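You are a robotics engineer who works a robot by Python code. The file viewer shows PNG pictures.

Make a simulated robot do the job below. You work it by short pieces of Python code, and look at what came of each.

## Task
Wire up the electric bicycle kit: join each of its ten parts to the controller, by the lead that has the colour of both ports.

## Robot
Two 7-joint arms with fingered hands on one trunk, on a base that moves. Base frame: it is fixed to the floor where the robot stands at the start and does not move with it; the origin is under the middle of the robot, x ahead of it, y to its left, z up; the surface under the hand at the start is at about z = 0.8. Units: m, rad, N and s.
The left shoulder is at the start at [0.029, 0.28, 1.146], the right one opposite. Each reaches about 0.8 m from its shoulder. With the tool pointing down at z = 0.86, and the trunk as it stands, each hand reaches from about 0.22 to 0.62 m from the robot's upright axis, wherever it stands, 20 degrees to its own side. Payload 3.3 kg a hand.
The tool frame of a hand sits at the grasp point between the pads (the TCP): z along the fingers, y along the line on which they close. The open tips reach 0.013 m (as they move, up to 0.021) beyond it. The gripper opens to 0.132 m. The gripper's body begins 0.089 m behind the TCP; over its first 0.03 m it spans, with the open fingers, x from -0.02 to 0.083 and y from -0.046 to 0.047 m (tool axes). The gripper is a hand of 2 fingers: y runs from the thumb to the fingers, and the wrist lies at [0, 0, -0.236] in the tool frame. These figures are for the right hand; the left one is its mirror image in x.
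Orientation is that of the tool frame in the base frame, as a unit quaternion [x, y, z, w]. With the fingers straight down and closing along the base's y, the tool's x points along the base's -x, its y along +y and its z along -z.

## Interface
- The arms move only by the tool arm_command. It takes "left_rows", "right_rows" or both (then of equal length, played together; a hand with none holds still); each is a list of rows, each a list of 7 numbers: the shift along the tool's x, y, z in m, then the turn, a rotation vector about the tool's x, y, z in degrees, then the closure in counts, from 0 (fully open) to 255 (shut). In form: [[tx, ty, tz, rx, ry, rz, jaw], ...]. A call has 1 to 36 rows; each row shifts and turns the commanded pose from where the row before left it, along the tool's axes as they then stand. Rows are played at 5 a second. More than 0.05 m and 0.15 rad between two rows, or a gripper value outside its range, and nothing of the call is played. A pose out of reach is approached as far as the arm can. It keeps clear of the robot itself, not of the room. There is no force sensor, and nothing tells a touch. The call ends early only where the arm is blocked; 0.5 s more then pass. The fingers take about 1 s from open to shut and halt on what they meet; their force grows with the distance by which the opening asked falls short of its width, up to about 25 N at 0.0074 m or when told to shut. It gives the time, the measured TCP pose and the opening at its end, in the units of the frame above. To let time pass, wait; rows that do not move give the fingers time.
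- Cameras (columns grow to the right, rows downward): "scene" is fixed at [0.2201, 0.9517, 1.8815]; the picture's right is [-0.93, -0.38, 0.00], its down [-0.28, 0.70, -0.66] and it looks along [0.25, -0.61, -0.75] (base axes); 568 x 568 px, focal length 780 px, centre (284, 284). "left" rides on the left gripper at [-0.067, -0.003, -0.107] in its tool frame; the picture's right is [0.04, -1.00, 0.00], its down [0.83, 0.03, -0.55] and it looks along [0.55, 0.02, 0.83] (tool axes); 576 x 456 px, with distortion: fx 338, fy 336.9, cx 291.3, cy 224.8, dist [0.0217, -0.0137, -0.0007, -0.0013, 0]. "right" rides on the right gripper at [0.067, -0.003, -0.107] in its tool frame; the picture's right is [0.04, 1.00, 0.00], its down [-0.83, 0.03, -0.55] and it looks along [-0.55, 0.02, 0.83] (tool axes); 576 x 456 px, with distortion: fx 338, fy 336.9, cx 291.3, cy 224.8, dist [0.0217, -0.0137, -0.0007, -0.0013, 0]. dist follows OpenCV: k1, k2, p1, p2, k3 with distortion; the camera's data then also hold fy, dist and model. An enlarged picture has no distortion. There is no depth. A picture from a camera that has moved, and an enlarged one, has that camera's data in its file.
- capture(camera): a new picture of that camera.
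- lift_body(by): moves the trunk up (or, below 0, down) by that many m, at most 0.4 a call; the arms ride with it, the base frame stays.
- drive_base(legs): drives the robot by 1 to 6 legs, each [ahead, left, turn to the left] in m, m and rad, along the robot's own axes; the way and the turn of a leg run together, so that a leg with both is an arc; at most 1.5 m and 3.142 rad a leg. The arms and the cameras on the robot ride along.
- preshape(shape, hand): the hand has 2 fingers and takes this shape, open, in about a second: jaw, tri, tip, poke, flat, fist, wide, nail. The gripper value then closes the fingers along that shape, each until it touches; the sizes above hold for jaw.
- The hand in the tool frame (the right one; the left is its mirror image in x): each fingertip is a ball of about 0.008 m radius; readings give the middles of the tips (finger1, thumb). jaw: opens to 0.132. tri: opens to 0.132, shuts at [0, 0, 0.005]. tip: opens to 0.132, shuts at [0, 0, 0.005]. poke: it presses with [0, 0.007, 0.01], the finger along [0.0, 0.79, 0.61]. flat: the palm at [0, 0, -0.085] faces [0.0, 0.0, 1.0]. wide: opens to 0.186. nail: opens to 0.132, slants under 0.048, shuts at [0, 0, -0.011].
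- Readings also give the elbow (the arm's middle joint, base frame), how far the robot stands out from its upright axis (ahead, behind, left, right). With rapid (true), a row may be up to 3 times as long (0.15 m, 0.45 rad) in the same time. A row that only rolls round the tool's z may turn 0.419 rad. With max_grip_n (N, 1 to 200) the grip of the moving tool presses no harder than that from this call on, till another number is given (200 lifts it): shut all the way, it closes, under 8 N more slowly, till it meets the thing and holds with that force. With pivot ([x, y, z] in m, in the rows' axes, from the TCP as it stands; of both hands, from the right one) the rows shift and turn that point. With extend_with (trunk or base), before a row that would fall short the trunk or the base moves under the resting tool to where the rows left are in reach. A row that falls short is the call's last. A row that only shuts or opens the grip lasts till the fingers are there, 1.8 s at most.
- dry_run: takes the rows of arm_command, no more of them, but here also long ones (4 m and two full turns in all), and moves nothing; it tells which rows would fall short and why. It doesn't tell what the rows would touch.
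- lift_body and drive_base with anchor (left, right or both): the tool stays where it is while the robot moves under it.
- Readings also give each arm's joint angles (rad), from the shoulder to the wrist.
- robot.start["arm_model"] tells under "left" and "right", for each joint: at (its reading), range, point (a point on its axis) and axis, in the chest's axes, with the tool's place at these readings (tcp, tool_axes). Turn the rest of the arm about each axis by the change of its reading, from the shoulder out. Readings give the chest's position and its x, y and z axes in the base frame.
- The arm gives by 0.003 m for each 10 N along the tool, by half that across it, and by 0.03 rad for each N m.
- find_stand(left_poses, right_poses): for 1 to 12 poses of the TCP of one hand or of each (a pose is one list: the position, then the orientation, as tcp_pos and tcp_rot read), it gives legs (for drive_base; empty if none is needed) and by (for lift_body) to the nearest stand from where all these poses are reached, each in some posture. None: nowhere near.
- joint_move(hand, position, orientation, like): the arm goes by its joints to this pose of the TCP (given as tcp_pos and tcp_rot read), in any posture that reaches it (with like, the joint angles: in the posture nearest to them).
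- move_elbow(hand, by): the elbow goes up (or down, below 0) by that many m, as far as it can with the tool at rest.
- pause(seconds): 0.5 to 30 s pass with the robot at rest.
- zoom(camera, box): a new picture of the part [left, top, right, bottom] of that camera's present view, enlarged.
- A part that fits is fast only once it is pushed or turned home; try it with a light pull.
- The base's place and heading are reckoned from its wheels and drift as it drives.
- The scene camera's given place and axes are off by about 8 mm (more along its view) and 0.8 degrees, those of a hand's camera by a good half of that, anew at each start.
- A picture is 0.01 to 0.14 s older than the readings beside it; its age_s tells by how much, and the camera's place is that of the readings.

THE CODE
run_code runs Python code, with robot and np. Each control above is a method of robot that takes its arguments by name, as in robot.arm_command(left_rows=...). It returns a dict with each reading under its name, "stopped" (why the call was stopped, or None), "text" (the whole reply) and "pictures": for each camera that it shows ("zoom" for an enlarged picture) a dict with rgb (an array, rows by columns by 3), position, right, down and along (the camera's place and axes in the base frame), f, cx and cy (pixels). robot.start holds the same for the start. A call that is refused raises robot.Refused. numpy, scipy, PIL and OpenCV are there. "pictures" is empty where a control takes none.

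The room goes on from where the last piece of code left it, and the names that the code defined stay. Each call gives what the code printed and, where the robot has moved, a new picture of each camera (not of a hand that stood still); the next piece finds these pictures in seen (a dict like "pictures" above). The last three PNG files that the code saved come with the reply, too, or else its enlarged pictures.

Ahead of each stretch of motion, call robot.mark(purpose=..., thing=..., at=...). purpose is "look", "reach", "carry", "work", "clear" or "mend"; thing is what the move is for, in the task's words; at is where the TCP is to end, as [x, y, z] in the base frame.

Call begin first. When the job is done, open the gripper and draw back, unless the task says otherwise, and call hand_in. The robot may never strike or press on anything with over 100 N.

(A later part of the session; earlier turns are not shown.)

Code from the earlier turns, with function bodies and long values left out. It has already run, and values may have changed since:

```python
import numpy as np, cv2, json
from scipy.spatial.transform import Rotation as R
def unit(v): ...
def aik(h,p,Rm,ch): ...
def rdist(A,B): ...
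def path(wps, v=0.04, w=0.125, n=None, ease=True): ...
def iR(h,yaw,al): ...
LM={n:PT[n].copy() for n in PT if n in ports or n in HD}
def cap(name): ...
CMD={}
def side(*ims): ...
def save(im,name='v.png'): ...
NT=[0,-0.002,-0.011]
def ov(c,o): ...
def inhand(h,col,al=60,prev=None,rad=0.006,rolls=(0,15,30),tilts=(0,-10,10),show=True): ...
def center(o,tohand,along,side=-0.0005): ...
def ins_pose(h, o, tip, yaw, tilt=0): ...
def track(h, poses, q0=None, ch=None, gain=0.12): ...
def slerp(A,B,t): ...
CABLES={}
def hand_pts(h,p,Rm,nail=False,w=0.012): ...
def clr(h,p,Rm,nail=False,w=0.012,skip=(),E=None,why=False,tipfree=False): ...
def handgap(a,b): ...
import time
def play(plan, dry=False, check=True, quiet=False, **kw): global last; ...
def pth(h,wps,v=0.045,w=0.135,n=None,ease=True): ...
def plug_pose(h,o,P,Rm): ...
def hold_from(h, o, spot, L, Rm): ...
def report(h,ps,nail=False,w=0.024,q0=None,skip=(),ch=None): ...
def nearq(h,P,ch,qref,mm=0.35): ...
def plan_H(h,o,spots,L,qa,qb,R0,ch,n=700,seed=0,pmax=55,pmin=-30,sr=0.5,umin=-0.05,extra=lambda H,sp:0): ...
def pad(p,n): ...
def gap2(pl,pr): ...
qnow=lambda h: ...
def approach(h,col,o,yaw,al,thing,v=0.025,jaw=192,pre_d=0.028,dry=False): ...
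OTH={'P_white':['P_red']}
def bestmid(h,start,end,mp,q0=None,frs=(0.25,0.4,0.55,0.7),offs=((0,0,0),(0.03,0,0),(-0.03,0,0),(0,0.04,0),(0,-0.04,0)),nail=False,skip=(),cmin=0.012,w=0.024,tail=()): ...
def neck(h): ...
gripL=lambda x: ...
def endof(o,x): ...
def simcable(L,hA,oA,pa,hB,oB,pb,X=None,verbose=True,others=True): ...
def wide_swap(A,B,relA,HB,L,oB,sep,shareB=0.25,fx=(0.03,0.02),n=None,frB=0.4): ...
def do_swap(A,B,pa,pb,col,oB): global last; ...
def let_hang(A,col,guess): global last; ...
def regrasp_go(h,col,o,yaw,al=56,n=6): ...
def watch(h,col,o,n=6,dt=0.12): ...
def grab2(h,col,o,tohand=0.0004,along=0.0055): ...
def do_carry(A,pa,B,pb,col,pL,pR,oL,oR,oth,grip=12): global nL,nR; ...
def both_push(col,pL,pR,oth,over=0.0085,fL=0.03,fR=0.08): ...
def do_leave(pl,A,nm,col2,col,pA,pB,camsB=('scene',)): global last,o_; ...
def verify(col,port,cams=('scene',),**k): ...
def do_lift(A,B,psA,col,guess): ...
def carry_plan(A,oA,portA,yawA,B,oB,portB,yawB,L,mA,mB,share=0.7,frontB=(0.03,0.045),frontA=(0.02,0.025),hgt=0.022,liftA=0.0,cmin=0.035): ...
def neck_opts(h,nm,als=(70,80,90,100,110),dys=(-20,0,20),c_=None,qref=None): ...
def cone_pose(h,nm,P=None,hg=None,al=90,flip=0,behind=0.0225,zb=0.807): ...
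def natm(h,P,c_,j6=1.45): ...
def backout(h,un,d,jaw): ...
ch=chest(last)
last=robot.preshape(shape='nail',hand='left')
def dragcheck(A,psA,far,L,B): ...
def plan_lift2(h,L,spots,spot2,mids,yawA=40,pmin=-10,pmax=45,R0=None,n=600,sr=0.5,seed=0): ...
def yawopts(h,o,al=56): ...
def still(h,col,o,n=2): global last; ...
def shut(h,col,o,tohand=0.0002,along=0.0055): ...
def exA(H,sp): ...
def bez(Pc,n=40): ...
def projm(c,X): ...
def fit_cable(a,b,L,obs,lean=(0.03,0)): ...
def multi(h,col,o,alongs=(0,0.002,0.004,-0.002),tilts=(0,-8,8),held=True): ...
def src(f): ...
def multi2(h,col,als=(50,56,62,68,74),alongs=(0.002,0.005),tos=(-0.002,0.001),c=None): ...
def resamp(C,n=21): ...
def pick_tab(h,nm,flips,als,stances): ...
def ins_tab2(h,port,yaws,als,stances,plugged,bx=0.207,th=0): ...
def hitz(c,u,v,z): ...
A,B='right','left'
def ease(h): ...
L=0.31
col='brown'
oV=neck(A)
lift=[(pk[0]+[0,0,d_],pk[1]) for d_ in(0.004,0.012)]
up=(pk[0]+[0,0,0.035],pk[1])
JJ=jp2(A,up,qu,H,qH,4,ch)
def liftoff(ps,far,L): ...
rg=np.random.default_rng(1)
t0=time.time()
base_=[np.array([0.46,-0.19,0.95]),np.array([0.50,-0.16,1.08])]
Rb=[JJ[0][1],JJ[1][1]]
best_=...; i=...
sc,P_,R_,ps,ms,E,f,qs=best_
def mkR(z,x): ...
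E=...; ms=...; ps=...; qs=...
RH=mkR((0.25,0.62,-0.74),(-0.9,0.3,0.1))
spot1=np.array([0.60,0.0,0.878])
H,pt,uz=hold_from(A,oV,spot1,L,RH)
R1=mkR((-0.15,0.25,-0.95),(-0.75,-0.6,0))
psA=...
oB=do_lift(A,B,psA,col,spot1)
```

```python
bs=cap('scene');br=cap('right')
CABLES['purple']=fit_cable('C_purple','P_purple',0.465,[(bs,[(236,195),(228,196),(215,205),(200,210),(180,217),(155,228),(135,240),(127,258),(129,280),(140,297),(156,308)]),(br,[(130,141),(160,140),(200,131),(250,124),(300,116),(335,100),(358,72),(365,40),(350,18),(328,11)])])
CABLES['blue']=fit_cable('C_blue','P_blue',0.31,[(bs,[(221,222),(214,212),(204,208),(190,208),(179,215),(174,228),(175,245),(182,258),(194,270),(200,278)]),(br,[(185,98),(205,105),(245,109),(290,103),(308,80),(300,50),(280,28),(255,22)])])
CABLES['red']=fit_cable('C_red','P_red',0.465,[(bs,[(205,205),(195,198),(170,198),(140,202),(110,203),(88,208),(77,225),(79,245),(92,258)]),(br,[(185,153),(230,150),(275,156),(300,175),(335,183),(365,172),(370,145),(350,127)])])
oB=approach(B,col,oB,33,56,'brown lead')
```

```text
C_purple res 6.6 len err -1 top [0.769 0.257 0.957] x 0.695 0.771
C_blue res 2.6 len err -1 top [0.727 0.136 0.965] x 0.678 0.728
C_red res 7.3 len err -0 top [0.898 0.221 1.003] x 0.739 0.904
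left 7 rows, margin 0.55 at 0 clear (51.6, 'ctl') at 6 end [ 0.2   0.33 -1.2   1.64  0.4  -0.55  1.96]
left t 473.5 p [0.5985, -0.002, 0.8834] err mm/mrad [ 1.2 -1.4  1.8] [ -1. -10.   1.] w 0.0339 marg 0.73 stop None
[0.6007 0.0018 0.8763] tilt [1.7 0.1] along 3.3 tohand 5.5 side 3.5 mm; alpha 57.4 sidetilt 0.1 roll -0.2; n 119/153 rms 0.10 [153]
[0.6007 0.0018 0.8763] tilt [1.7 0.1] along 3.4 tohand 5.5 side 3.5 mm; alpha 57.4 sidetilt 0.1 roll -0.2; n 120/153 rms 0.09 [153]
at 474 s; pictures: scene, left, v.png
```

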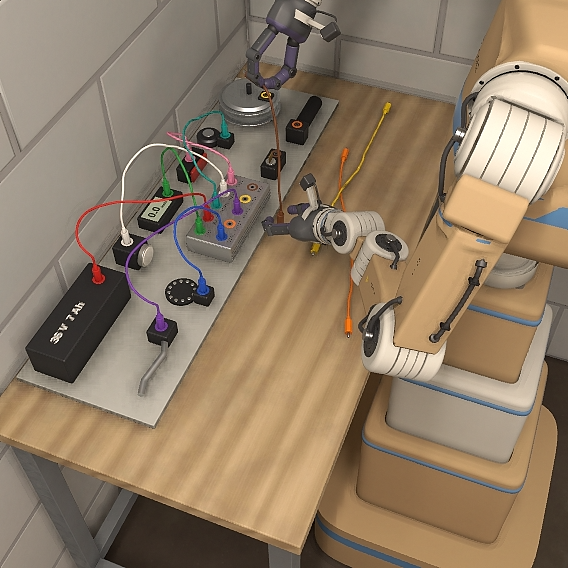

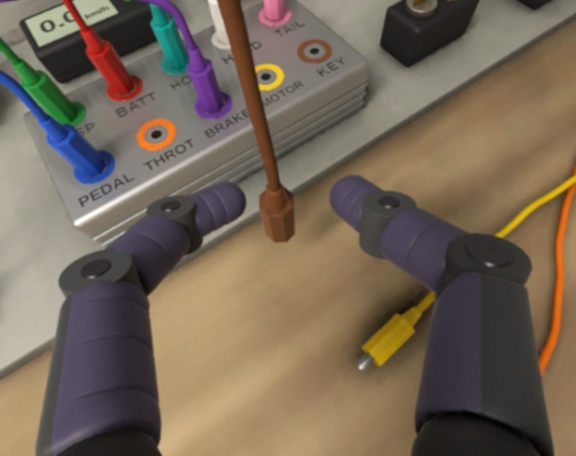

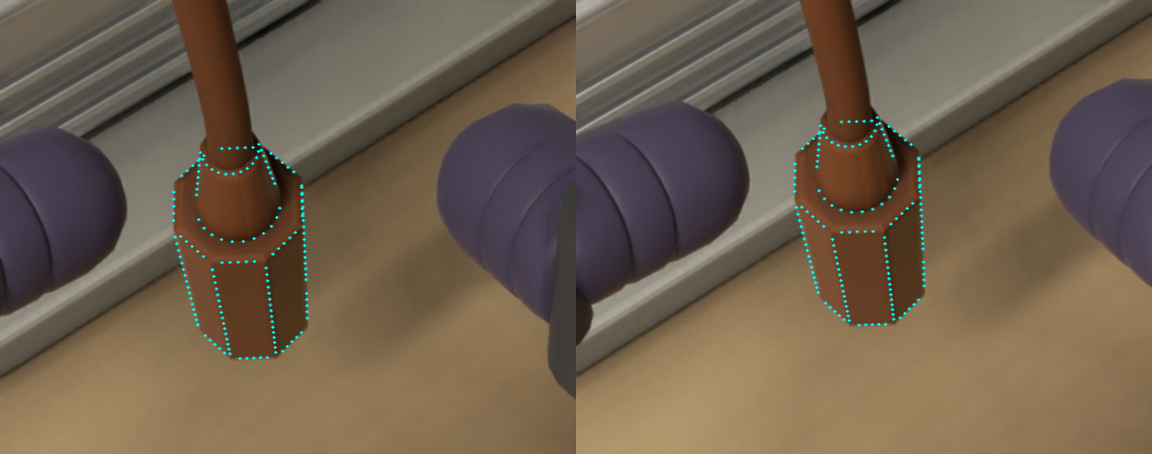

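```python
oB=grab2(B,col,oB,tohand=-0.0006,along=0.0068);save(side(ov(oB['c'],oB)))
```

```text
sway 0.0 mm; along 7.0 tohand -0.4 side -1.6 mm; alpha 57.4 sidetilt -0.1 roll -0.8; n 124/149 rms 0.09
left t 475.8 p [0.5958, 0.0036, 0.8869] err mm/mrad [ 2.  -1.9  1.9] [-1. -8. -1.] w 0.0087 marg 0.75 stop None
left along 5.7 tohand 0.5 side 0.4 mm; alpha 57.3 sidetilt -0.6 roll -1.7; n 102/123 rms 0.08
at 476 s; pictures: scene, left, v.png
```

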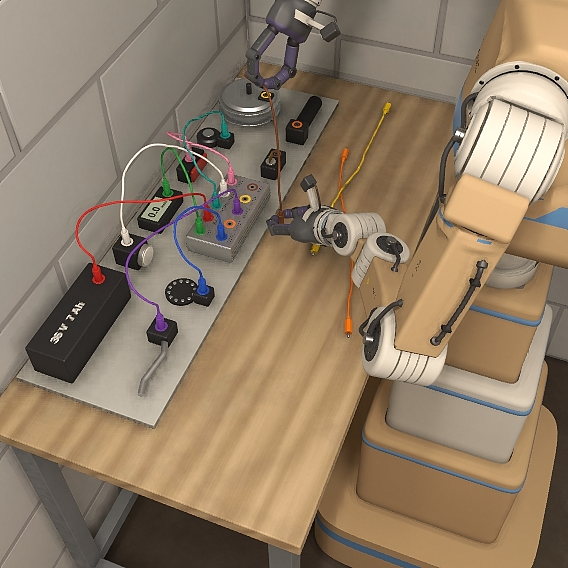

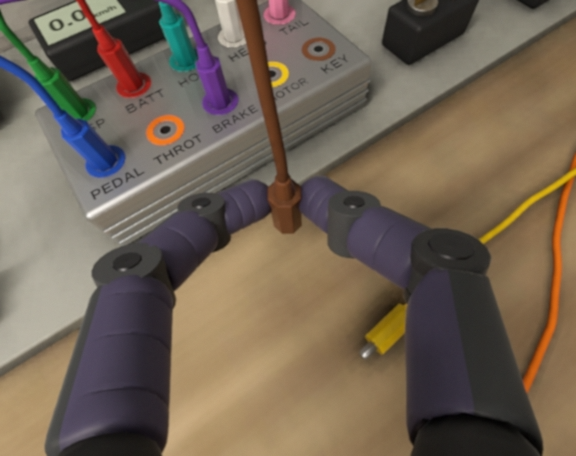

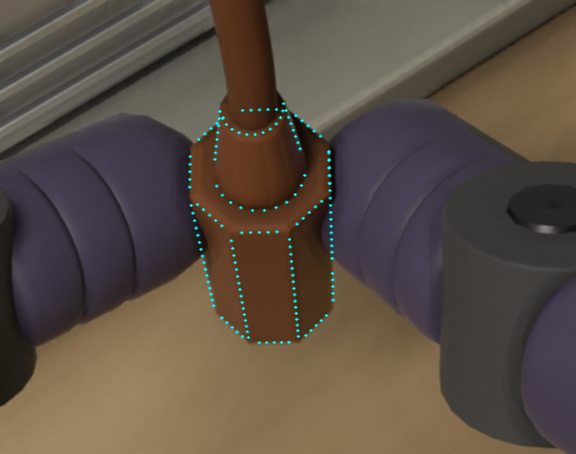

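```python
hv=ins_pose(B,oB,LM['C_brown']+[0,0,0.022],22);qhv,m=nearq(B,hv,ch,qnow(B),0.2);print(qhv.round(2),m)
HB,spot2,qB=plan_H(B,oB,([0.565,-0.11,0.875],[0.595,-0.03,0.89]),L,qnow(B),qhv,iR(B,55,70),ch,pmax=62,pmin=37,n=900,sr=0.35,umin=0.1,extra=exA)
relA=plug_pose(A,neck(A),spot2+[0,0,0.015],iR(A,45,72));print(relA[0].round(3),nearq(A,relA,ch,qnow(A),0.3),clr(A,*relA,w=0.132,why=True))
pa,pb,Xs=wide_swap(A,B,relA,HB,L,oB,0.19,fx=(0.02,0.01),shareB=0.35)
print([np.round(p[0],3).tolist() for p in pa][::2]);print([np.round(p[0],3).tolist() for p in pb][::2])
ms,qs,E=track(A,pa);print(ms.round(2),E[:,1].round(2))
def cabrep(Xs,A,pa,B,pb):
    out=[]
    for X,xa,xb in zip(Xs,[CMD[A]]+pad(pa,len(Xs)-1),[CMD[B]]+pad(pb,len(Xs)-1)):
        r=[]
        for h,x in((A,xa),(B,xb)):
            Y,rr=hand_pts(h,*x);r.append(round(float((np.linalg.norm(X[:,None]-Y[None,20:],axis=2)-rr[20:]).min())*1e3))
        out.append(tuple(r)+(round(float(np.linalg.norm(X[0]-X[-1]))*1e3),))
    print(out)
cabrep(Xs,A,pa,B,pb)
```

```text
[ 0.62 -0.05 -1.52  1.11  0.44 -0.75  2.43] 0.35614393518847487
H [ 0.657 -0.078  1.117] z [ 0.65 -0.63 -0.41] a [ 0.71  0.3  -0.64] spot [ 0.595 -0.11   0.875] [ 0.96  0.36 -1.3   1.97 -0.32 -0.91  1.83] m 0.54
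[ 0.603 -0.099  0.909] (array([ 0.31571118,  0.65734708, -1.3153796 ,  1.64714686,  0.32135111,
       -0.05598921,  2.19209064]), 0.8098793550629866) (45.8, 'key')
right 19 rows, margin 0.58 at 0 clear (-45.1, 'rwall') at 8 end [ 0.47  0.68 -1.57  1.64  0.48 -0.09  2.3 ]
left 19 rows, margin 0.47 at 12 clear (59.1, 'ctl') at 0 end [ 0.87  0.33 -1.19  1.97 -0.36 -0.93  1.74]
gap 118 dist [0.25, 0.22, 0.19, 0.19, 0.18, 0.17, 0.17, 0.18, 0.19, 0.22]
19 rows; ok
  cable: {'right cam': (49, 17), 'left cam': (30, 2), 'slack': (-4, 0)}
[[0.644, -0.024, 1.137], [0.647, -0.076, 1.111], [0.648, -0.116, 1.084], [0.647, -0.147, 1.058], [0.644, -0.166, 1.032], [0.64, -0.166, 1.006], [0.632, -0.163, 0.98], [0.623, -0.154, 0.954], [0.612, -0.126, 0.927], [0.603, -0.099, 0.909]]
[[0.597, 0.01, 0.891], [0.61, 0.026, 0.924], [0.622, 0.029, 0.957], [0.633, 0.025, 0.991], [0.639, 0.018, 1.017], [0.645, 0.005, 1.038], [0.649, -0.012, 1.058], [0.652, -0.032, 1.08], [0.655, -0.058, 1.102], [0.657, -0.078, 1.117]]
[0.58 0.62 0.62 0.61 0.61 0.61 0.62 0.64 0.65 0.67 0.68 0.7  0.72 0.74
 0.76 0.78 0.76 0.72 0.7 ] [-0.41 -0.44 -0.46 -0.48 -0.5  -0.51 -0.52 -0.53 -0.53 -0.53 -0.53 -0.53
 -0.52 -0.52 -0.51 -0.5  -0.48 -0.47 -0.46]
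[(103, 44, 252), (102, 37, 242), (99, 30, 221), (97, 31, 207), (94, 36, 197), (92, 39, 188), (90, 43, 182), (88, 49, 181), (87, 55, 183), (85, 60, 183), (80, 61, 178), (75, 63, 174), (70, 65, 172), (66, 68, 173), (62, 71, 177), (58, 73, 182), (52, 75, 187), (49, 78, 197), (50, 80, 213), (52, 82, 221)]
at 476 s; pictures: scene
```

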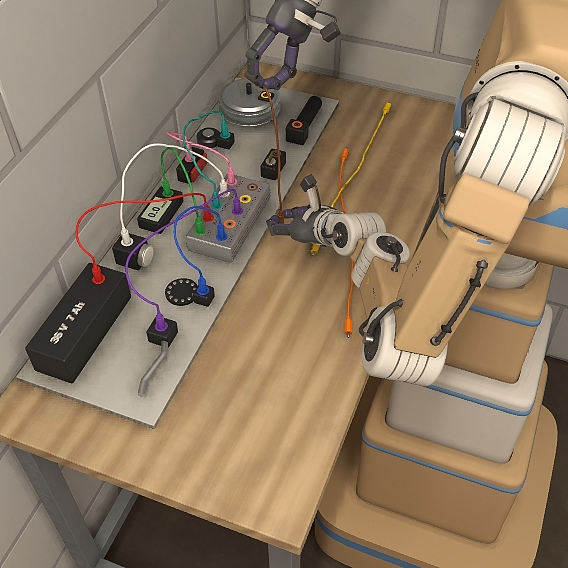

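```python
def exA(H,sp):
    r=plug_pose(A,neck(A),sp+[0,0,0.015],iR(A,30,72));return -10*max(0,0.025-min(clr(A,*r,w=0.132),clr(A,*r,nail=True)))
HB,spot2,qB=plan_H(B,oB,([0.57,-0.035,0.875],[0.60,0.0,0.89]),L,qnow(B),qhv,iR(B,55,70),ch,pmax=62,pmin=37,n=900,sr=0.35,umin=0.1,extra=exA)
relA=plug_pose(A,neck(A),spot2+[0,0,0.015],iR(A,30,72));print(relA[0].round(3),nearq(A,relA,ch,qnow(A),0.3),clr(A,*relA,w=0.132,why=True))
pa,pb,Xs=wide_swap(A,B,relA,HB,L,oB,0.195,fx=(0.03,0.01),shareB=0.9)
print([np.round(p[0],3).tolist() for p in pa][::2]);print([np.round(p[0],3).tolist() for p in pb][::2])
ms,qs,E=track(A,pa);print(ms.round(2),E[:,1].round(2));cabrep(Xs,A,pa,B,pb)
print('widest elbow possible',[round(float(aik(A,*x,ch)[1][:,1].min()),2) for x in pa])
```

```text
H [ 0.664 -0.005  1.113] z [ 0.58 -0.67 -0.45] a [ 0.67  0.25 -0.7 ] spot [ 0.6   -0.035  0.875] [ 1.08  0.63 -1.34  2.05 -0.44 -0.64  2.06] m 0.46
[ 0.61  -0.027  0.909] (array([ 0.17122887,  0.27979372, -1.25908639,  1.54091734,  0.60253333,
       -0.27113549,  1.92661539]), 0.6812237224977246) (50.0, 'ctl')
right 20 rows, margin 0.58 at 0 clear (32.7, 'rwall') at 8 end [ 0.29  0.31 -1.45  1.53  0.72 -0.33  2.04]
left 20 rows, margin 0.39 at 14 clear (58.1, 'ctl') at 0 end [ 1.04  0.62 -1.27  2.05 -0.48 -0.64  2.05]
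gap 114 dist [0.26, 0.23, 0.21, 0.2, 0.2, 0.19, 0.17, 0.17, 0.18, 0.21]
20 rows; ok
  cable: {'right cam': (42, 17), 'left cam': (35, 3), 'slack': (-4, 0)}
[[0.645, -0.014, 1.137], [0.653, -0.022, 1.113], [0.657, -0.028, 1.088], [0.657, -0.033, 1.063], [0.657, -0.037, 1.038], [0.655, -0.037, 1.013], [0.649, -0.037, 0.989], [0.639, -0.036, 0.964], [0.628, -0.034, 0.939], [0.613, -0.028, 0.914]]
[[0.595, 0.015, 0.887], [0.602, 0.06, 0.902], [0.612, 0.101, 0.926], [0.625, 0.136, 0.958], [0.638, 0.157, 0.995], [0.646, 0.149, 1.023], [0.652, 0.126, 1.047], [0.657, 0.093, 1.072], [0.661, 0.05, 1.094], [0.663, 0.004, 1.11]]
[0.58 0.66 0.68 0.67 0.65 0.64 0.64 0.64 0.65 0.66 0.68 0.69 0.71 0.74
 0.77 0.81 0.84 0.79 0.74 0.71] [-0.4  -0.41 -0.42 -0.43 -0.44 -0.44 -0.45 -0.45 -0.45 -0.45 -0.45 -0.44
 -0.44 -0.43 -0.42 -0.41 -0.4  -0.38 -0.37 -0.36]
[(103, 44, 252), (102, 41, 246), (101, 36, 233), (99, 35, 222), (97, 36, 212), (95, 40, 204), (93, 45, 198), (92, 52, 196), (91, 58, 196), (89, 64, 197), (86, 66, 193), (80, 68, 186), (74, 69, 180), (68, 70, 175), (60, 72, 173), (54, 74, 174), (46, 77, 177), (42, 79, 185), (44, 80, 196), (48, 82, 211), (51, 83, 218)]
widest elbow possible [-0.4, -0.41, -0.42, -0.43, -0.44, -0.44, -0.45, -0.45, -0.45, -0.45, -0.45, -0.44, -0.44, -0.43, -0.42, -0.41, -0.4, -0.38, -0.37, -0.36]
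at 476 s; pictures: scene
```

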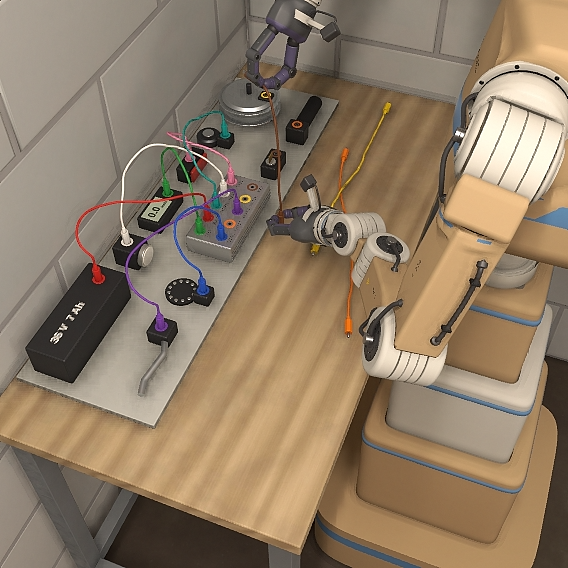

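```python
oB=do_swap(A,B,pa,pb,col,oB);print(qnow(A).round(2),last['right_elbow'])
```

```text
right t 480.7 p [0.6092, -0.0286, 0.9075] err mm/mrad [-0.9 -1.4 -1.9] [-5.  2. -0.] w 0.0 marg 0.71 stop None
left t 480.7 p [0.6639, -0.0064, 1.1155] err mm/mrad [ 0.2 -1.3  2.1] [-0. -6. -1.] w 0.0075 marg 0.45 stop None
left along 5.5 tohand 0.8 side 1.0 mm; alpha 58.0 sidetilt -0.7 roll -3.7; n 94/121 rms 0.11
[ 0.25  0.3  -1.41  1.54  0.71 -0.32  2.  ] [0.3045, -0.3572, 1.0666]
at 481 s; pictures: scene, right, left, v.png
```

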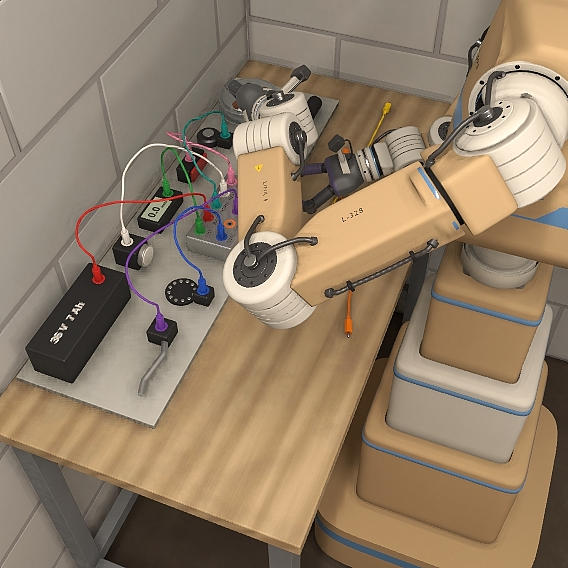

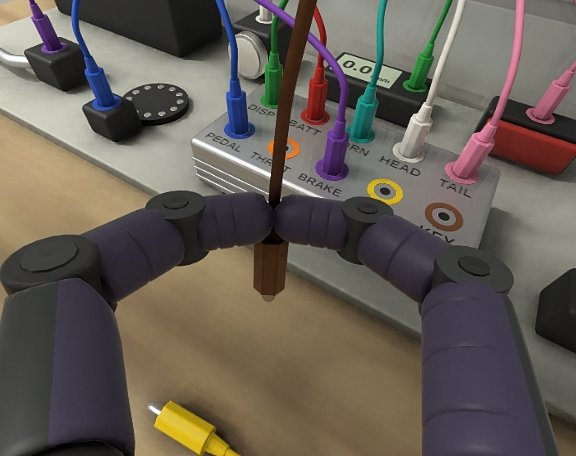

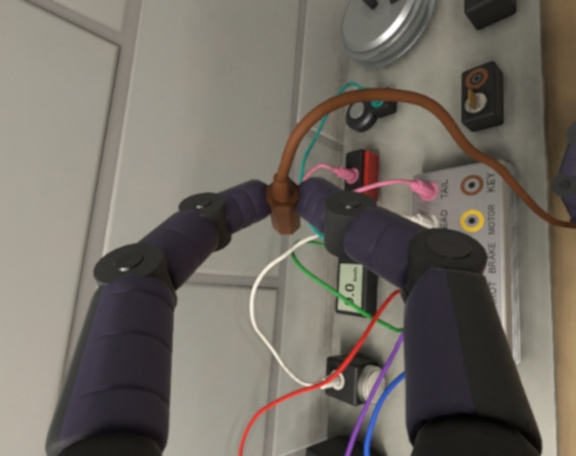

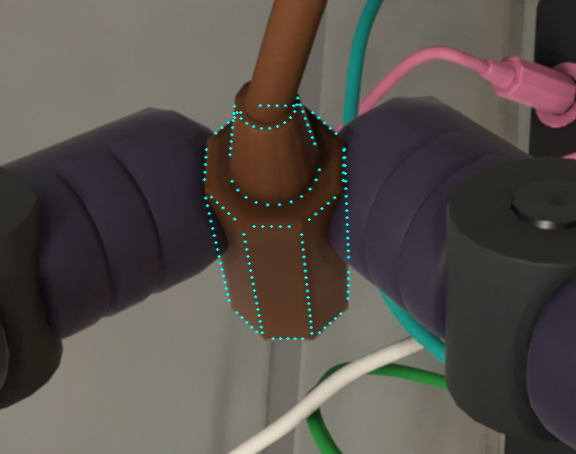

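```python
oA=let_hang(A,col,spot2+[0,0,0.005]);print(oA['P'].round(4));yawopts(A,oA,55)
```

```text
[ 0.6302 -0.0407  0.8782] [ 5.7 -2.3] 87 152
   [ 0.6307 -0.0409  0.8736] [16.8  3. ] 62 125
   [ 0.6283 -0.0414  0.8773] [17.2  2.4] 53 125
along 31.5 tohand -4.9 side 19.0 mm; alpha 68.1 sidetilt 4.6 roll -4.3; n 102/152 rms 0.12
[ 0.6302 -0.0407  0.8782]
ask -10 yaw -18 z [ 0.83 -0.27 -0.48] None m -1.00 (36.7, 'ctl')
ask 10 yaw 25 z [ 0.78  0.36 -0.51] [ 0.3   0.27 -1.33  1.56  0.6  -0.63  1.94] m 0.67 (35.6, 'ctl')
ask 50 yaw 68 z [ 0.3   0.76 -0.58] [ 0.82  0.51 -1.55  1.41 -0.24 -0.01  2.3 ] m 0.70 (29.7, 'ctl')
at 485 s; pictures: scene, right, v.png
```

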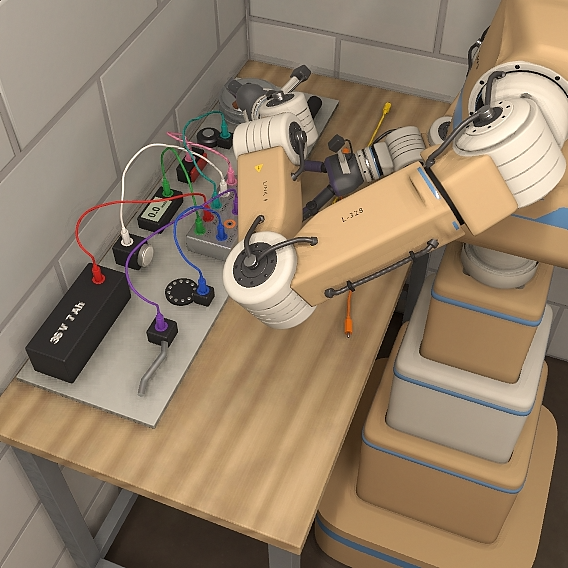

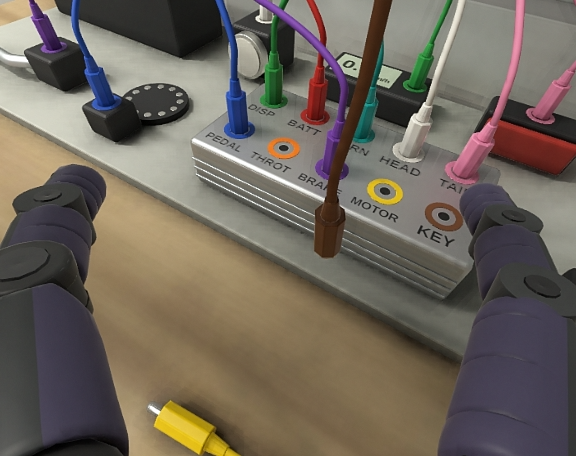

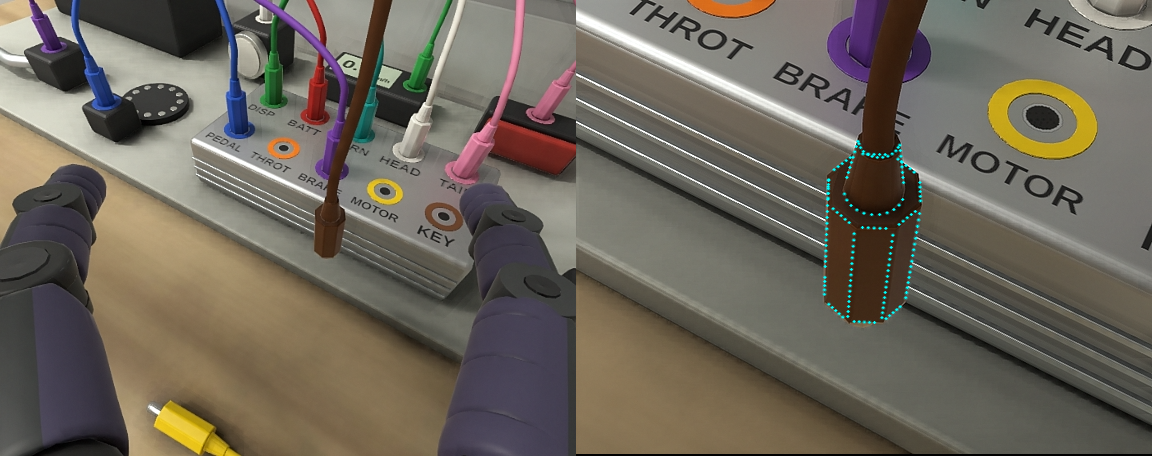

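```python
oA=regrasp_go(A,col,oA,25,al=54,n=6)
```

```text
right 6 rows, margin 0.68 at 4 clear (33.7, 'ctl') at 5 end [ 0.34  0.28 -1.38  1.56  0.6  -0.67  1.99]
right t 486.9 p [0.6252, -0.0423, 0.8847] err mm/mrad [ 0.8 -1.5 -1.6] [-4. -4. -3.] w 0.049 marg 0.67 stop None
[ 0.6287 -0.0422  0.8798] tilt [ 6.3 -1.8] along 4.4 tohand 0.0 side -1.3 mm; alpha 53.4 sidetilt -0.4 roll 5.3; n 106/148 rms 0.09 [148]
[ 0.6285 -0.0422  0.8801] tilt [ 6.5 -1.7] along 4.1 tohand 0.2 side -1.3 mm; alpha 53.1 sidetilt -0.4 roll 5.8; n 113/148 rms 0.09 [148]
at 487 s; pictures: scene, right, v.png
```

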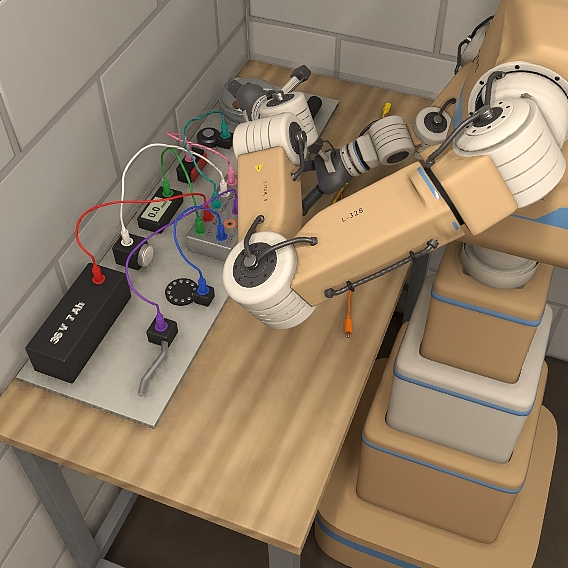

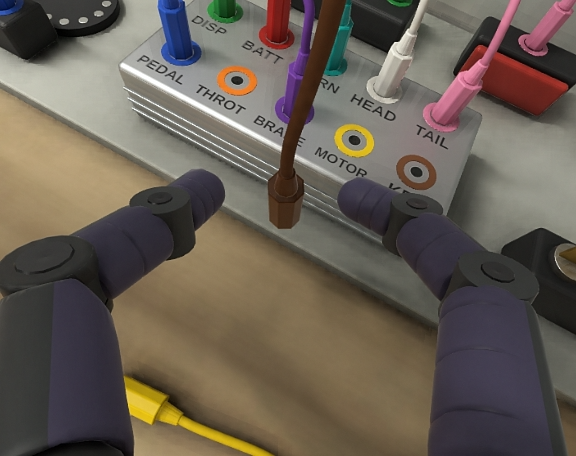

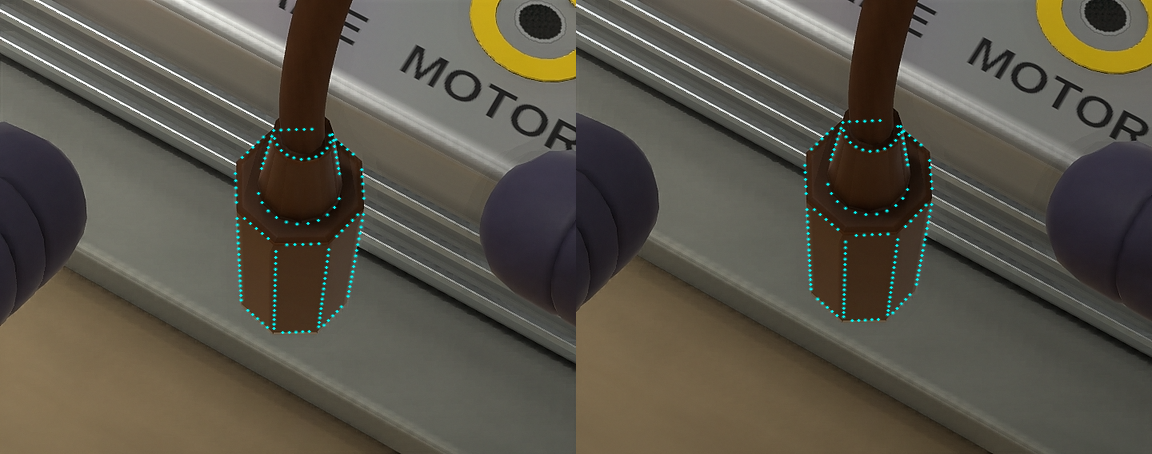

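```python
oA=grab2(A,col,oA,tohand=0.0007,along=0.0062)
oB=inhand(B,col,prev=oB,rolls=(0,),tilts=(0,-10,10));save(side(ov(oA['c'],oA),ov(oB['c'],oB)))
```

```text
sway 1.6 mm; along 5.8 tohand 0.9 side -0.8 mm; alpha 53.2 sidetilt -0.3 roll 2.5; n 108/144 rms 0.08
not shut
left along 6.6 tohand -0.1 side 0.9 mm; alpha 61.2 sidetilt 0.2 roll -4.2; n 87/117 rms 0.10
at 489 s; pictures: scene, right, v.png
```

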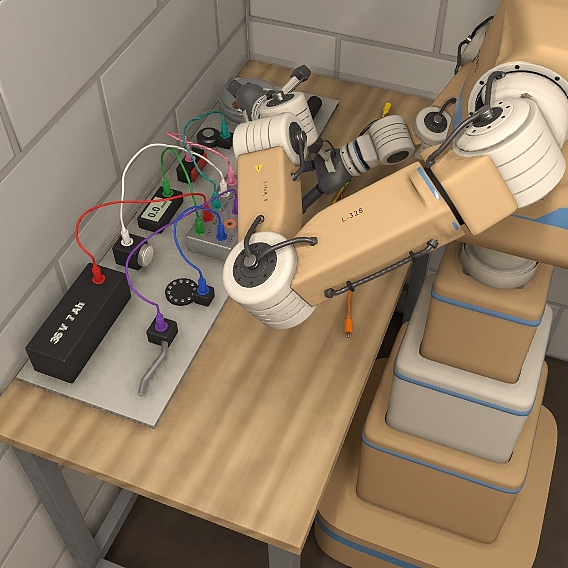

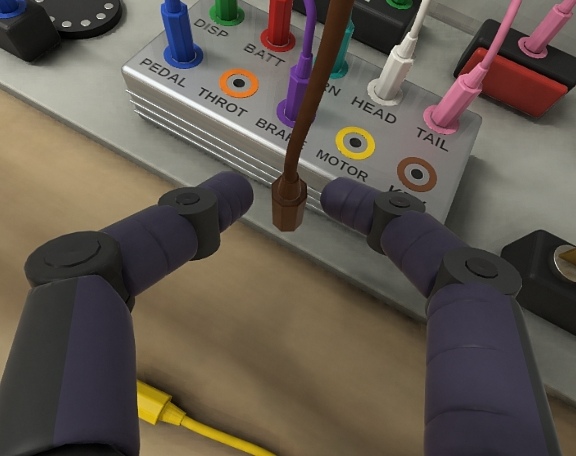

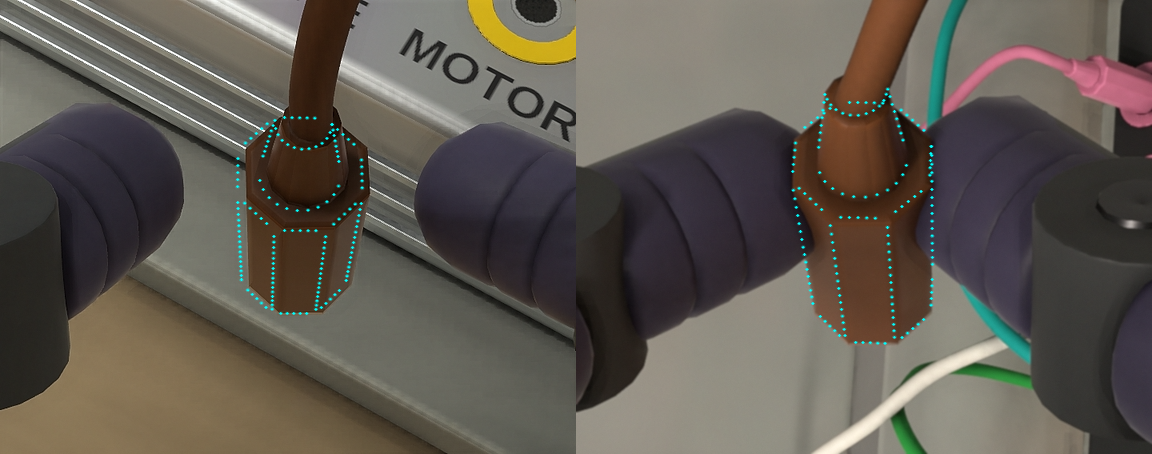

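```python
time.sleep(1.5)
o,amp=watch(A,col,oA);d=center(o,0.0007,0.0062);print(d*1e3)
if amp<0.0012 and np.linalg.norm(d)<0.004:
    oA=shut(A,col,o,0.0007,0.0062);save(side(ov(oA['c'],oA)))
```

```text
sway 0.0 mm; along 5.6 tohand 0.9 side -0.1 mm; alpha 53.2 sidetilt -0.3 roll 2.5; n 109/142 rms 0.07
[-0.03723916 -0.45654184  0.55914147]
right t 490.0 p [0.6241, -0.0407, 0.8865] err mm/mrad [-0.1 -0.9 -1.8] [-3. -5. -5.] w 0.0093 marg 0.67 stop None
right along 5.2 tohand 1.2 side -0.1 mm; alpha 53.2 sidetilt -0.3 roll 4.5; n 99/129 rms 0.08
at 490 s; pictures: scene, right, v.png
```

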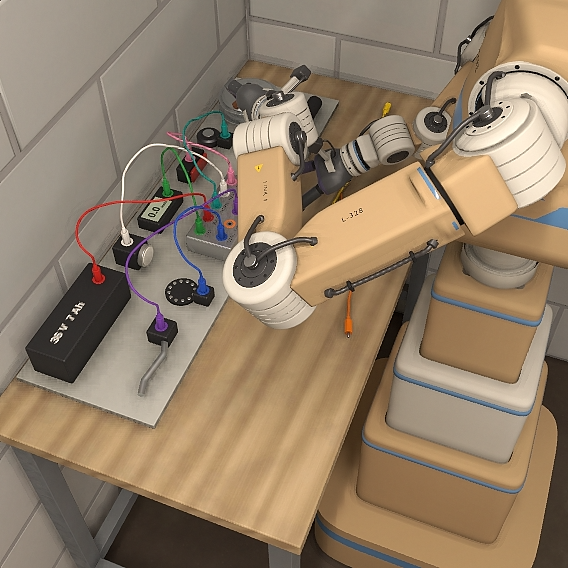

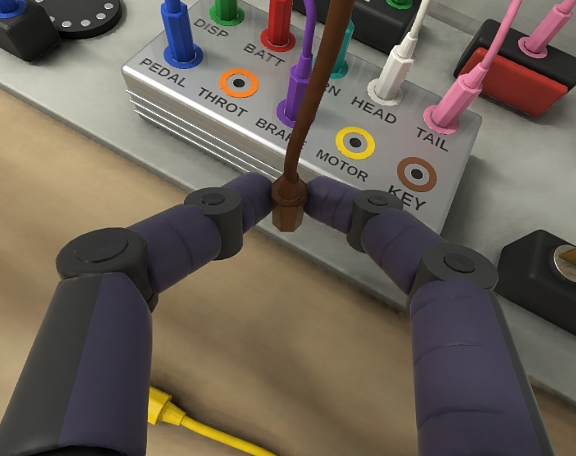

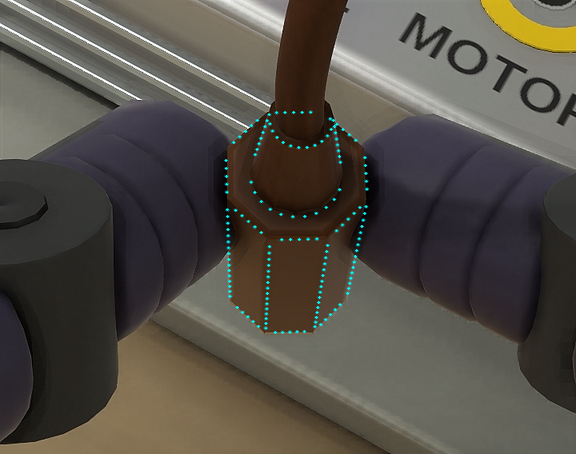

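```python
for yaw in(35,42,50,57):
    hv=ins_pose(A,oA,LM['P_brown']+[0,0,0.0],yaw);hv2=ins_pose(A,oA,LM['P_brown']+[0,0,0.03],yaw);q,m=nearq(A,hv,ch,qnow(A),0.2);print('R',yaw,None if q is None else q.round(2),round(m,2),clr(A,*hv,why=True),clr(A,*hv,why=True,w=0.02),'widest',aik(A,*hv2,ch)[1][:,1].min().round(3))
for yaw in(15,22,28):
    hv=ins_pose(B,oB,LM['C_brown']+[0,0,0.0],yaw);q,m=nearq(B,hv,ch,qnow(B),0.15);print('L',yaw,None if q is None else q.round(2),round(m,2),clr(B,*hv,why=True),clr(B,*hv,why=True,w=0.02,tipfree=True))
```

```text
R 35 [ 0.51  0.7  -1.18  1.47 -0.08 -0.25  2.46] 0.54 (-1.0, 'key') (-0.7, 'key') widest -0.486
R 42 [ 0.58  0.72 -1.23  1.4  -0.16 -0.1   2.45] 0.55 (0.7, 'key') (1.4, 'key') widest -0.489
R 50 [ 0.67  0.72 -1.29  1.29 -0.24  0.08  2.41] 0.59 (2.6, 'key') (3.8, 'key') widest -0.487
R 57 [ 0.78  0.7  -1.4   1.18 -0.28  0.24  2.39] 0.61 (4.4, 'key') (5.8, 'key') widest -0.481
L 15 [ 0.54 -0.21 -1.56  0.79  0.64 -0.63  2.46] 0.19 (11.2, 'ctl') (14.0, 'C_purple')
L 22 [ 0.39 -0.16 -1.19  0.94  0.52 -0.42  2.07] 0.24 (9.3, 'C_purple') (8.3, 'C_purple')
L 28 [ 0.44 -0.07 -1.24  1.01  0.4  -0.42  2.15] 0.34 (4.3, 'C_purple') (3.3, 'C_purple')
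at 490 s; pictures: none, as the robot has not moved
```

```python
for yaw in(62,68,74):
    hv=ins_pose(A,oA,LM['P_brown']+[0,0,0.0],yaw);hv2=ins_pose(A,oA,LM['P_brown']+[0,0,0.03],yaw);q,m=nearq(A,hv,ch,qnow(A),0.2);print('R',yaw,None if q is None else q.round(2),round(m,2),clr(A,*hv,why=True),clr(A,*hv,why=True,w=0.02),'widest',aik(A,*hv2,ch)[1][:,1].min().round(3))
hvA=ins_pose(A,oA,LM['P_brown']+[0,0,0.024],64)
for mids in([(0.635,-0.12,0.905,0.5),(0.665,-0.195,0.905,0.9)],[(0.645,-0.11,0.915,0.65),(0.68,-0.18,0.915,0.95)]):
    w_=[(np.array(m_[:3]),slerp(CMD[A][1],hvA[1],m_[3])) for m_ in mids]+[hvA];pa=pth(A,w_,v=0.025,w=0.1)
    ms,qs,E=track(A,pa);print(len(pa),E[:,1].round(3),[round(float(aik(A,*x,ch)[1][:,1].min()),3) for x in pa]);report(A,pa,w=0.012)
    T=np.array([x[0]+x[1]@(oA['Pt']+oA['Ft'][:,0]*0.0225) for x in pa]);print(T.round(3).tolist())
```

```text
R 62 [ 0.84  0.66 -1.46  1.08 -0.32  0.37  2.35] 0.65 (5.6, 'key') (7.0, 'br') widest -0.474
R 68 [ 0.94  0.61 -1.64  0.95 -0.28  0.54  2.37] 0.63 (7.0, 'key') (7.0, 'br') widest -0.463
R 74 [ 1.01  0.53 -1.79  0.79 -0.24  0.72  2.39] 0.62 (7.0, 'br') (7.0, 'br') widest -0.446
10 [-0.365 -0.402 -0.432 -0.456 -0.472 -0.484 -0.49  -0.488 -0.472 -0.463] [-0.374, -0.411, -0.441, -0.463, -0.479, -0.49, -0.496, -0.493, -0.477, -0.468]
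right 10 rows, margin 0.62 at 5 clear (-5.0, 'rwall') at 6 end [ 0.85  0.7  -1.37  1.14 -0.44  0.35  2.3 ]
[[0.63, -0.047, 0.861], [0.631, -0.068, 0.867], [0.634, -0.09, 0.872], [0.637, -0.111, 0.874], [0.642, -0.133, 0.874], [0.647, -0.155, 0.874], [0.655, -0.175, 0.874], [0.668, -0.193, 0.874], [0.685, -0.201, 0.864], [0.692, -0.202, 0.858]]
11 [-0.361 -0.389 -0.415 -0.436 -0.453 -0.463 -0.469 -0.471 -0.471 -0.463
 -0.459] [-0.37, -0.399, -0.425, -0.446, -0.463, -0.474, -0.479, -0.481, -0.481, -0.472, -0.468]
right 11 rows, margin 0.65 at 5 clear (13.8, 'rwall') at 8 end [ 0.78  0.68 -1.21  1.12 -0.56  0.32  2.2 ]
[[0.63, -0.043, 0.861], [0.632, -0.054, 0.868], [0.635, -0.067, 0.875], [0.64, -0.083, 0.881], [0.646, -0.102, 0.884], [0.654, -0.123, 0.884], [0.664, -0.143, 0.884], [0.675, -0.163, 0.884], [0.684, -0.183, 0.882], [0.69, -0.197, 0.866], [0.692, -0.202, 0.858]]
at 490 s; pictures: none, as the robot has not moved
```

```python
hvA=ins_pose(A,oA,LM['P_brown']+[0,0,0.024],68)
w_=[(np.array(m_[:3]),slerp(CMD[A][1],hvA[1],m_[3])) for m_ in[(0.645,-0.10,0.915,0.62),(0.68,-0.18,0.92,0.95),(hvA[0][0]-0.001,hvA[0][1]-0.002,0.905,1.0)]]+[hvA]
hvB=ins_pose(B,oB,LM['C_brown']+[0,0,0.022],23);f=unit(hvB[1][:,2]*[1,1,0]);preB=(hvB[0]-f*0.025+[0,0,0.045],hvB[1])
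mB=bestmid(B,CMD[B],preB,[0.65,-0.035,1.02],w=0.012,frs=(0.3,0.5,0.7,0.85),offs=((0,0,0),(0.015,0,0),(0,0.02,0)),tail=[hvB],cmin=0.035)
n=17;pb=pth(B,[mB,preB,hvB],n=n);pa=pth(A,w_,n=15)
report(A,pa,w=0.012);report(B,pb,w=0.012);print('gap',[round(handgap(b,a)*1e3) for a,b in zip(pad(pa,n),pb)]);play({A:(pa,None),B:(pb,None)},dry=True)
print([round(float(aik(A,*x,ch)[1][:,1].min()),3) for x in pa])
print(np.array([x[0]+x[1]@(oA['Pt']+oA['Ft'][:,0]*0.0225) for x in pa]).round(3).tolist())
Xs,w__=simcable(L,A,oA,[CMD[A]]+pa,B,oB,[CMD[B]]+pb);cabrep(Xs,A,pa,B,pb);print(Xs[-1][::3].round(3).tolist())
```

```text
left mid [ 0.65  -0.035  1.02 ] margin 0.31 clear 77
right 15 rows, margin 0.55 at 8 clear (10.0, 'rwall') at 11 end [ 0.9   0.66 -1.42  1.04 -0.48  0.45  2.25]
left 17 rows, margin 0.29 at 15 clear (19.7, 'cab_purple') at 16 end [ 0.43 -0.1  -1.26  1.07  0.52 -0.53  2.1 ]
gap [85, 59, 40, 34, 37, 45, 49, 50, 56, 66, 79, 92, 106, 110, 93, 79, 74]
17 rows; ok
[-0.365, -0.382, -0.399, -0.415, -0.43, -0.443, -0.454, -0.463, -0.471, -0.476, -0.478, -0.478, -0.476, -0.465, -0.459]
[[0.63, -0.04, 0.86], [0.631, -0.044, 0.865], [0.632, -0.049, 0.869], [0.634, -0.057, 0.873], [0.637, -0.066, 0.877], [0.641, -0.077, 0.88], [0.645, -0.089, 0.883], [0.65, -0.103, 0.885], [0.657, -0.119, 0.887], [0.665, -0.138, 0.888], [0.673, -0.158, 0.889], [0.681, -0.177, 0.889], [0.688, -0.196, 0.884], [0.692, -0.204, 0.867], [0.692, -0.202, 0.858]]
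  cable: {'right cam': (-12, 3), 'right body': (34, 5), 'left cam': (58, 7), 'slack': (9, 0), 'pink': (46, 17), 'white': (59, 17)}
[(22, 90, 223), (13, 87, 211), (-7, 79, 180), (-12, 72, 151), (-3, 65, 127), (2, 60, 109), (3, 58, 99), (-5, 58, 93), (-11, 64, 91), (-2, 65, 95), (10, 66, 104), (25, 68, 116), (36, 72, 130), (46, 76, 145), (46, 78, 150), (45, 72, 133), (48, 65, 121), (51, 62, 118)]
[[0.692, -0.202, 0.904], [0.692, -0.201, 0.943], [0.692, -0.189, 0.981], [0.693, -0.159, 1.005], [0.693, -0.121, 1.003], [0.694, -0.094, 0.974], [0.694, -0.085, 0.936]]
at 490 s; pictures: scene
```

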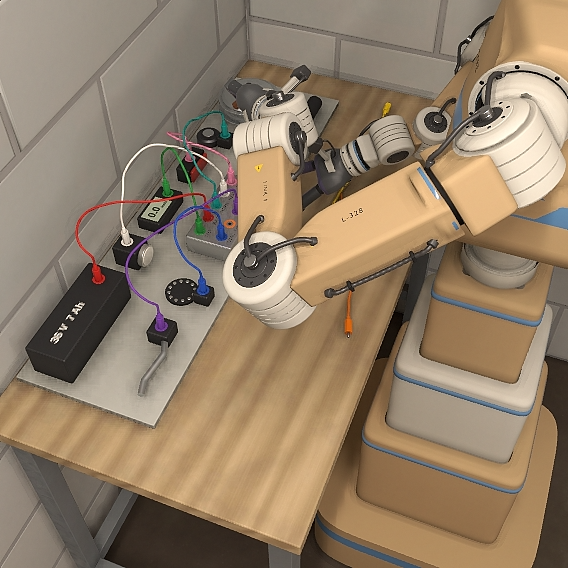

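```python
pa=pth(A,w_,n=13)
mB2=(np.array([0.66,-0.02,1.01]),slerp(CMD[B][1],hvB[1],0.8))
dense=[CMD[B]]+pth(B,[mB2,preB,hvB],n=200,ease=False)
def retime(dense,fr): 
    return [dense[int(round(f_*(len(dense)-1)))] for f_ in fr]
n=21;t=np.linspace(0,1,n+1)[1:]
fr=np.interp(t,[0,0.15,0.3,0.45,0.6,0.8,0.93,1],[0,0.03,0.10,0.22,0.42,0.74,0.95,1]);pb=retime(dense,fr)
print(max(np.linalg.norm(a[0]-b[0]) for a,b in zip(pb[1:],pb[:-1])),max(rdist(a[1],b[1]) for a,b in zip(pb[1:],pb[:-1])))
report(A,pa,w=0.012);report(B,pb,w=0.012);print('gap',[round(handgap(b,a)*1e3) for a,b in zip(pad(pa,n),pb)]);play({A:(pa,None),B:(pb,None)},dry=True)
Xs,w__=simcable(L,A,oA,[CMD[A]]+pa,B,oB,[CMD[B]]+pb);cabrep(Xs,A,pa,B,pb);print(Xs[-1][::3].round(3).tolist())
```

```text
0.037552120458130035 0.11407515748343884
right 13 rows, margin 0.63 at 7 clear (14.7, 'rwall') at 9 end [ 0.85  0.65 -1.28  1.02 -0.6   0.42  2.15]
left 21 rows, margin 0.30 at 20 clear (19.7, 'cab_purple') at 20 end [ 0.43 -0.1  -1.26  1.07  0.52 -0.53  2.1 ]
gap [95, 95, 96, 99, 105, 113, 125, 141, 159, 179, 199, 211, 207, 200, 192, 181, 158, 124, 93, 80, 74]
21 rows; ok
  cable: {'right cam': (16, 3), 'left cam': (61, 21), 'slack': (-32, 12), 'pink': (46, 21), 'white': (59, 21)}
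[(22, 90, 223), (21, 90, 221), (17, 89, 216), (16, 88, 212), (16, 89, 209), (19, 89, 207), (23, 90, 208), (30, 90, 210), (41, 92, 215), (52, 94, 224), (64, 97, 233), (75, 99, 246), (84, 102, 260), (81, 102, 256), (76, 99, 244), (71, 96, 231), (67, 93, 218), (59, 89, 195), (49, 81, 163), (45, 71, 133), (47, 65, 121), (51, 61, 118)]
[[0.692, -0.202, 0.904], [0.692, -0.201, 0.943], [0.691, -0.189, 0.981], [0.691, -0.159, 1.005], [0.692, -0.121, 1.002], [0.693, -0.094, 0.974], [0.694, -0.085, 0.936]]
at 490 s; pictures: scene
```

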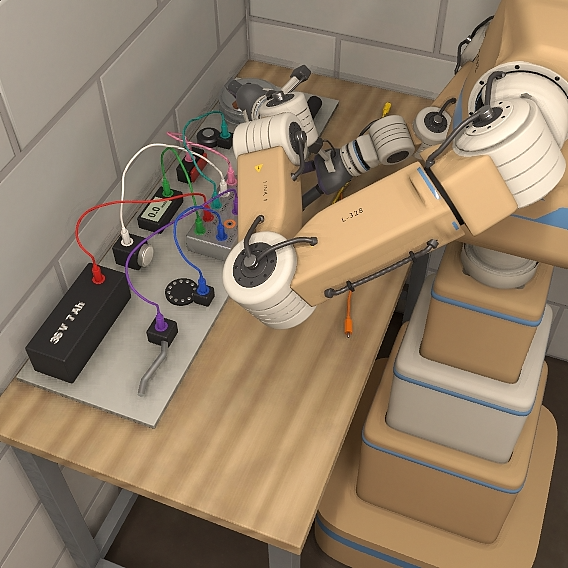

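```python
def sched(dense,oB,pa,oA,n,ks,ds,vmax=0.036,wmax=0.13):
    pa=pad(pa,n);EB=np.array([endof(oB,x)[0] for x in dense]);out=[];j=0;prev=dense[0]
    for k in range(n):
        tgt=np.interp(k+1,ks,ds);D=np.linalg.norm(EB-endof(oA,pa[k])[0],axis=1);j2=j
        while j2<len(dense)-1 and D[j2]>tgt and np.linalg.norm(dense[j2+1][0]-prev[0])<vmax and rdist(dense[j2+1][1],prev[1])<wmax: j2+=1
        j=j2;out.append(j);prev=dense[j]
    return out
n=19;idx=np.array(sched(dense,oB,pa,oA,n,[0,5,13,19],[0.223,0.205,0.178,0.115]),float);print(idx)
from scipy.ndimage import gaussian_filter1d
ii=gaussian_filter1d(np.r_[0,0,idx,200,200,200],1.0,mode='nearest')[2:n+3];ii[-1]=200;print(ii.round());pb=retime(dense,ii/200)
print(max(np.linalg.norm(a[0]-b[0]) for a,b in zip(pb[1:],pb[:-1])),max(rdist(a[1],b[1]) for a,b in zip(pb[1:],pb[:-1])))
report(B,pb,w=0.012);print('gap',[round(handgap(b,a)*1e3) for a,b in zip(pad(pa,len(pb)),pb)]);play({A:(pa,None),B:(pb,None)},dry=True)
Xs,w__=simcable(L,A,oA,[CMD[A]]+pa,B,oB,[CMD[B]]+pb);cabrep(Xs,A,pa,B,pb)
```

```text
[ 18.  18.  18.  18.  26.  39.  54.  72.  90. 108. 126. 144. 160. 164.
 169. 174. 181. 189. 200.]
[ 13.  17.  18.  21.  28.  40.  55.  72.  90. 108. 126. 143. 156. 164.
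 169. 175. 182. 189. 196. 200.]
0.026141228617236036 0.12833422538798658
left 20 rows, margin 0.28 at 18 clear (19.7, 'cab_purple') at 19 end [ 0.43 -0.1  -1.26  1.07  0.52 -0.53  2.1 ]
gap [93, 91, 93, 96, 100, 106, 113, 126, 142, 160, 167, 169, 147, 129, 117, 105, 93, 84, 77, 74]
20 rows; ok
  cable: {'right cam': (15, 4), 'left cam': (63, 20), 'slack': (9, 0), 'pink': (46, 20), 'white': (59, 20)}
[(22, 90, 223), (21, 90, 221), (17, 89, 215), (15, 88, 211), (15, 88, 207), (17, 89, 204), (20, 89, 201), (25, 88, 197), (33, 89, 194), (40, 88, 194), (51, 88, 195), (62, 89, 202), (66, 90, 206), (55, 86, 185), (51, 83, 167), (48, 80, 157), (46, 77, 145), (46, 73, 133), (47, 69, 125), (49, 65, 120), (52, 63, 118)]
at 490 s; pictures: scene
```

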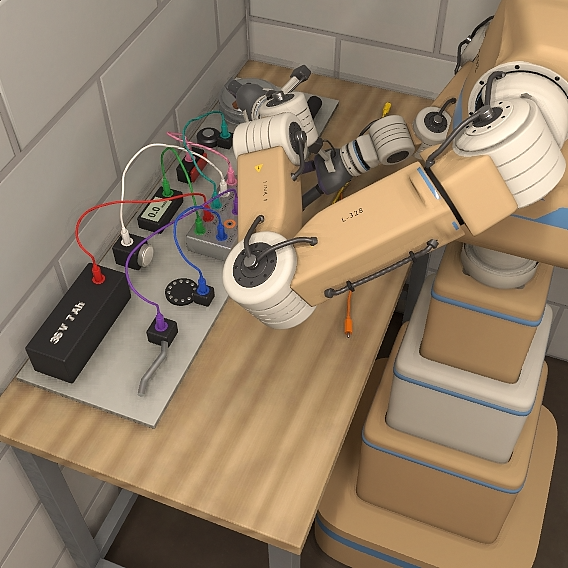

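```python
ii[:4]=[4,9,15,21];pb=retime(dense,ii/200)
OTH.update({'P_brown':[],'C_brown':['C_yellow','C_orange']})
do_carry(A,pa,B,pb,col,'C_brown','P_brown',oB,oA,OTH,grip=14);print(last['right_elbow'])
```

```text
right t 495.2 p [0.691, -0.2074, 0.8878] err mm/mrad [-0.3 -2.6 -1.3] [-1.  1. -7.] w 0.0097 marg 0.84 stop None
left t 495.2 p [0.6899, -0.0851, 0.8964] err mm/mrad [ 0.4 -1.9  0.7] [ 1. -4. -2.] w 0.0071 marg 0.32 stop None
left along 4.5 tohand 0.9 side 0.3 mm; alpha 58.7 sidetilt 0.7 roll 0.2; n 90/123 rms 0.10
  C_brown ring n 151, view shift [ 0.8 -0.6  0.3] (3 rings); tip xy [ 1.5 -1.1], face height 24.7, tilt [ 2.6 -0.8], scene edges 86, depth fix -0.3
right along 5.8 tohand 1.2 side 0.1 mm; alpha 52.7 sidetilt -0.7 roll 4.3; n 75/115 rms 0.12
  P_brown ring n 116, view shift [ 0.4  0.7 -2.2] (1 rings); tip xy [ 0.  -1.7], face height 22.6, tilt [-0.3  0.4], scene edges 60, depth fix -0.7
[0.4135, -0.4564, 1.1829]
at 495 s; pictures: scene, right, left, v.png
```

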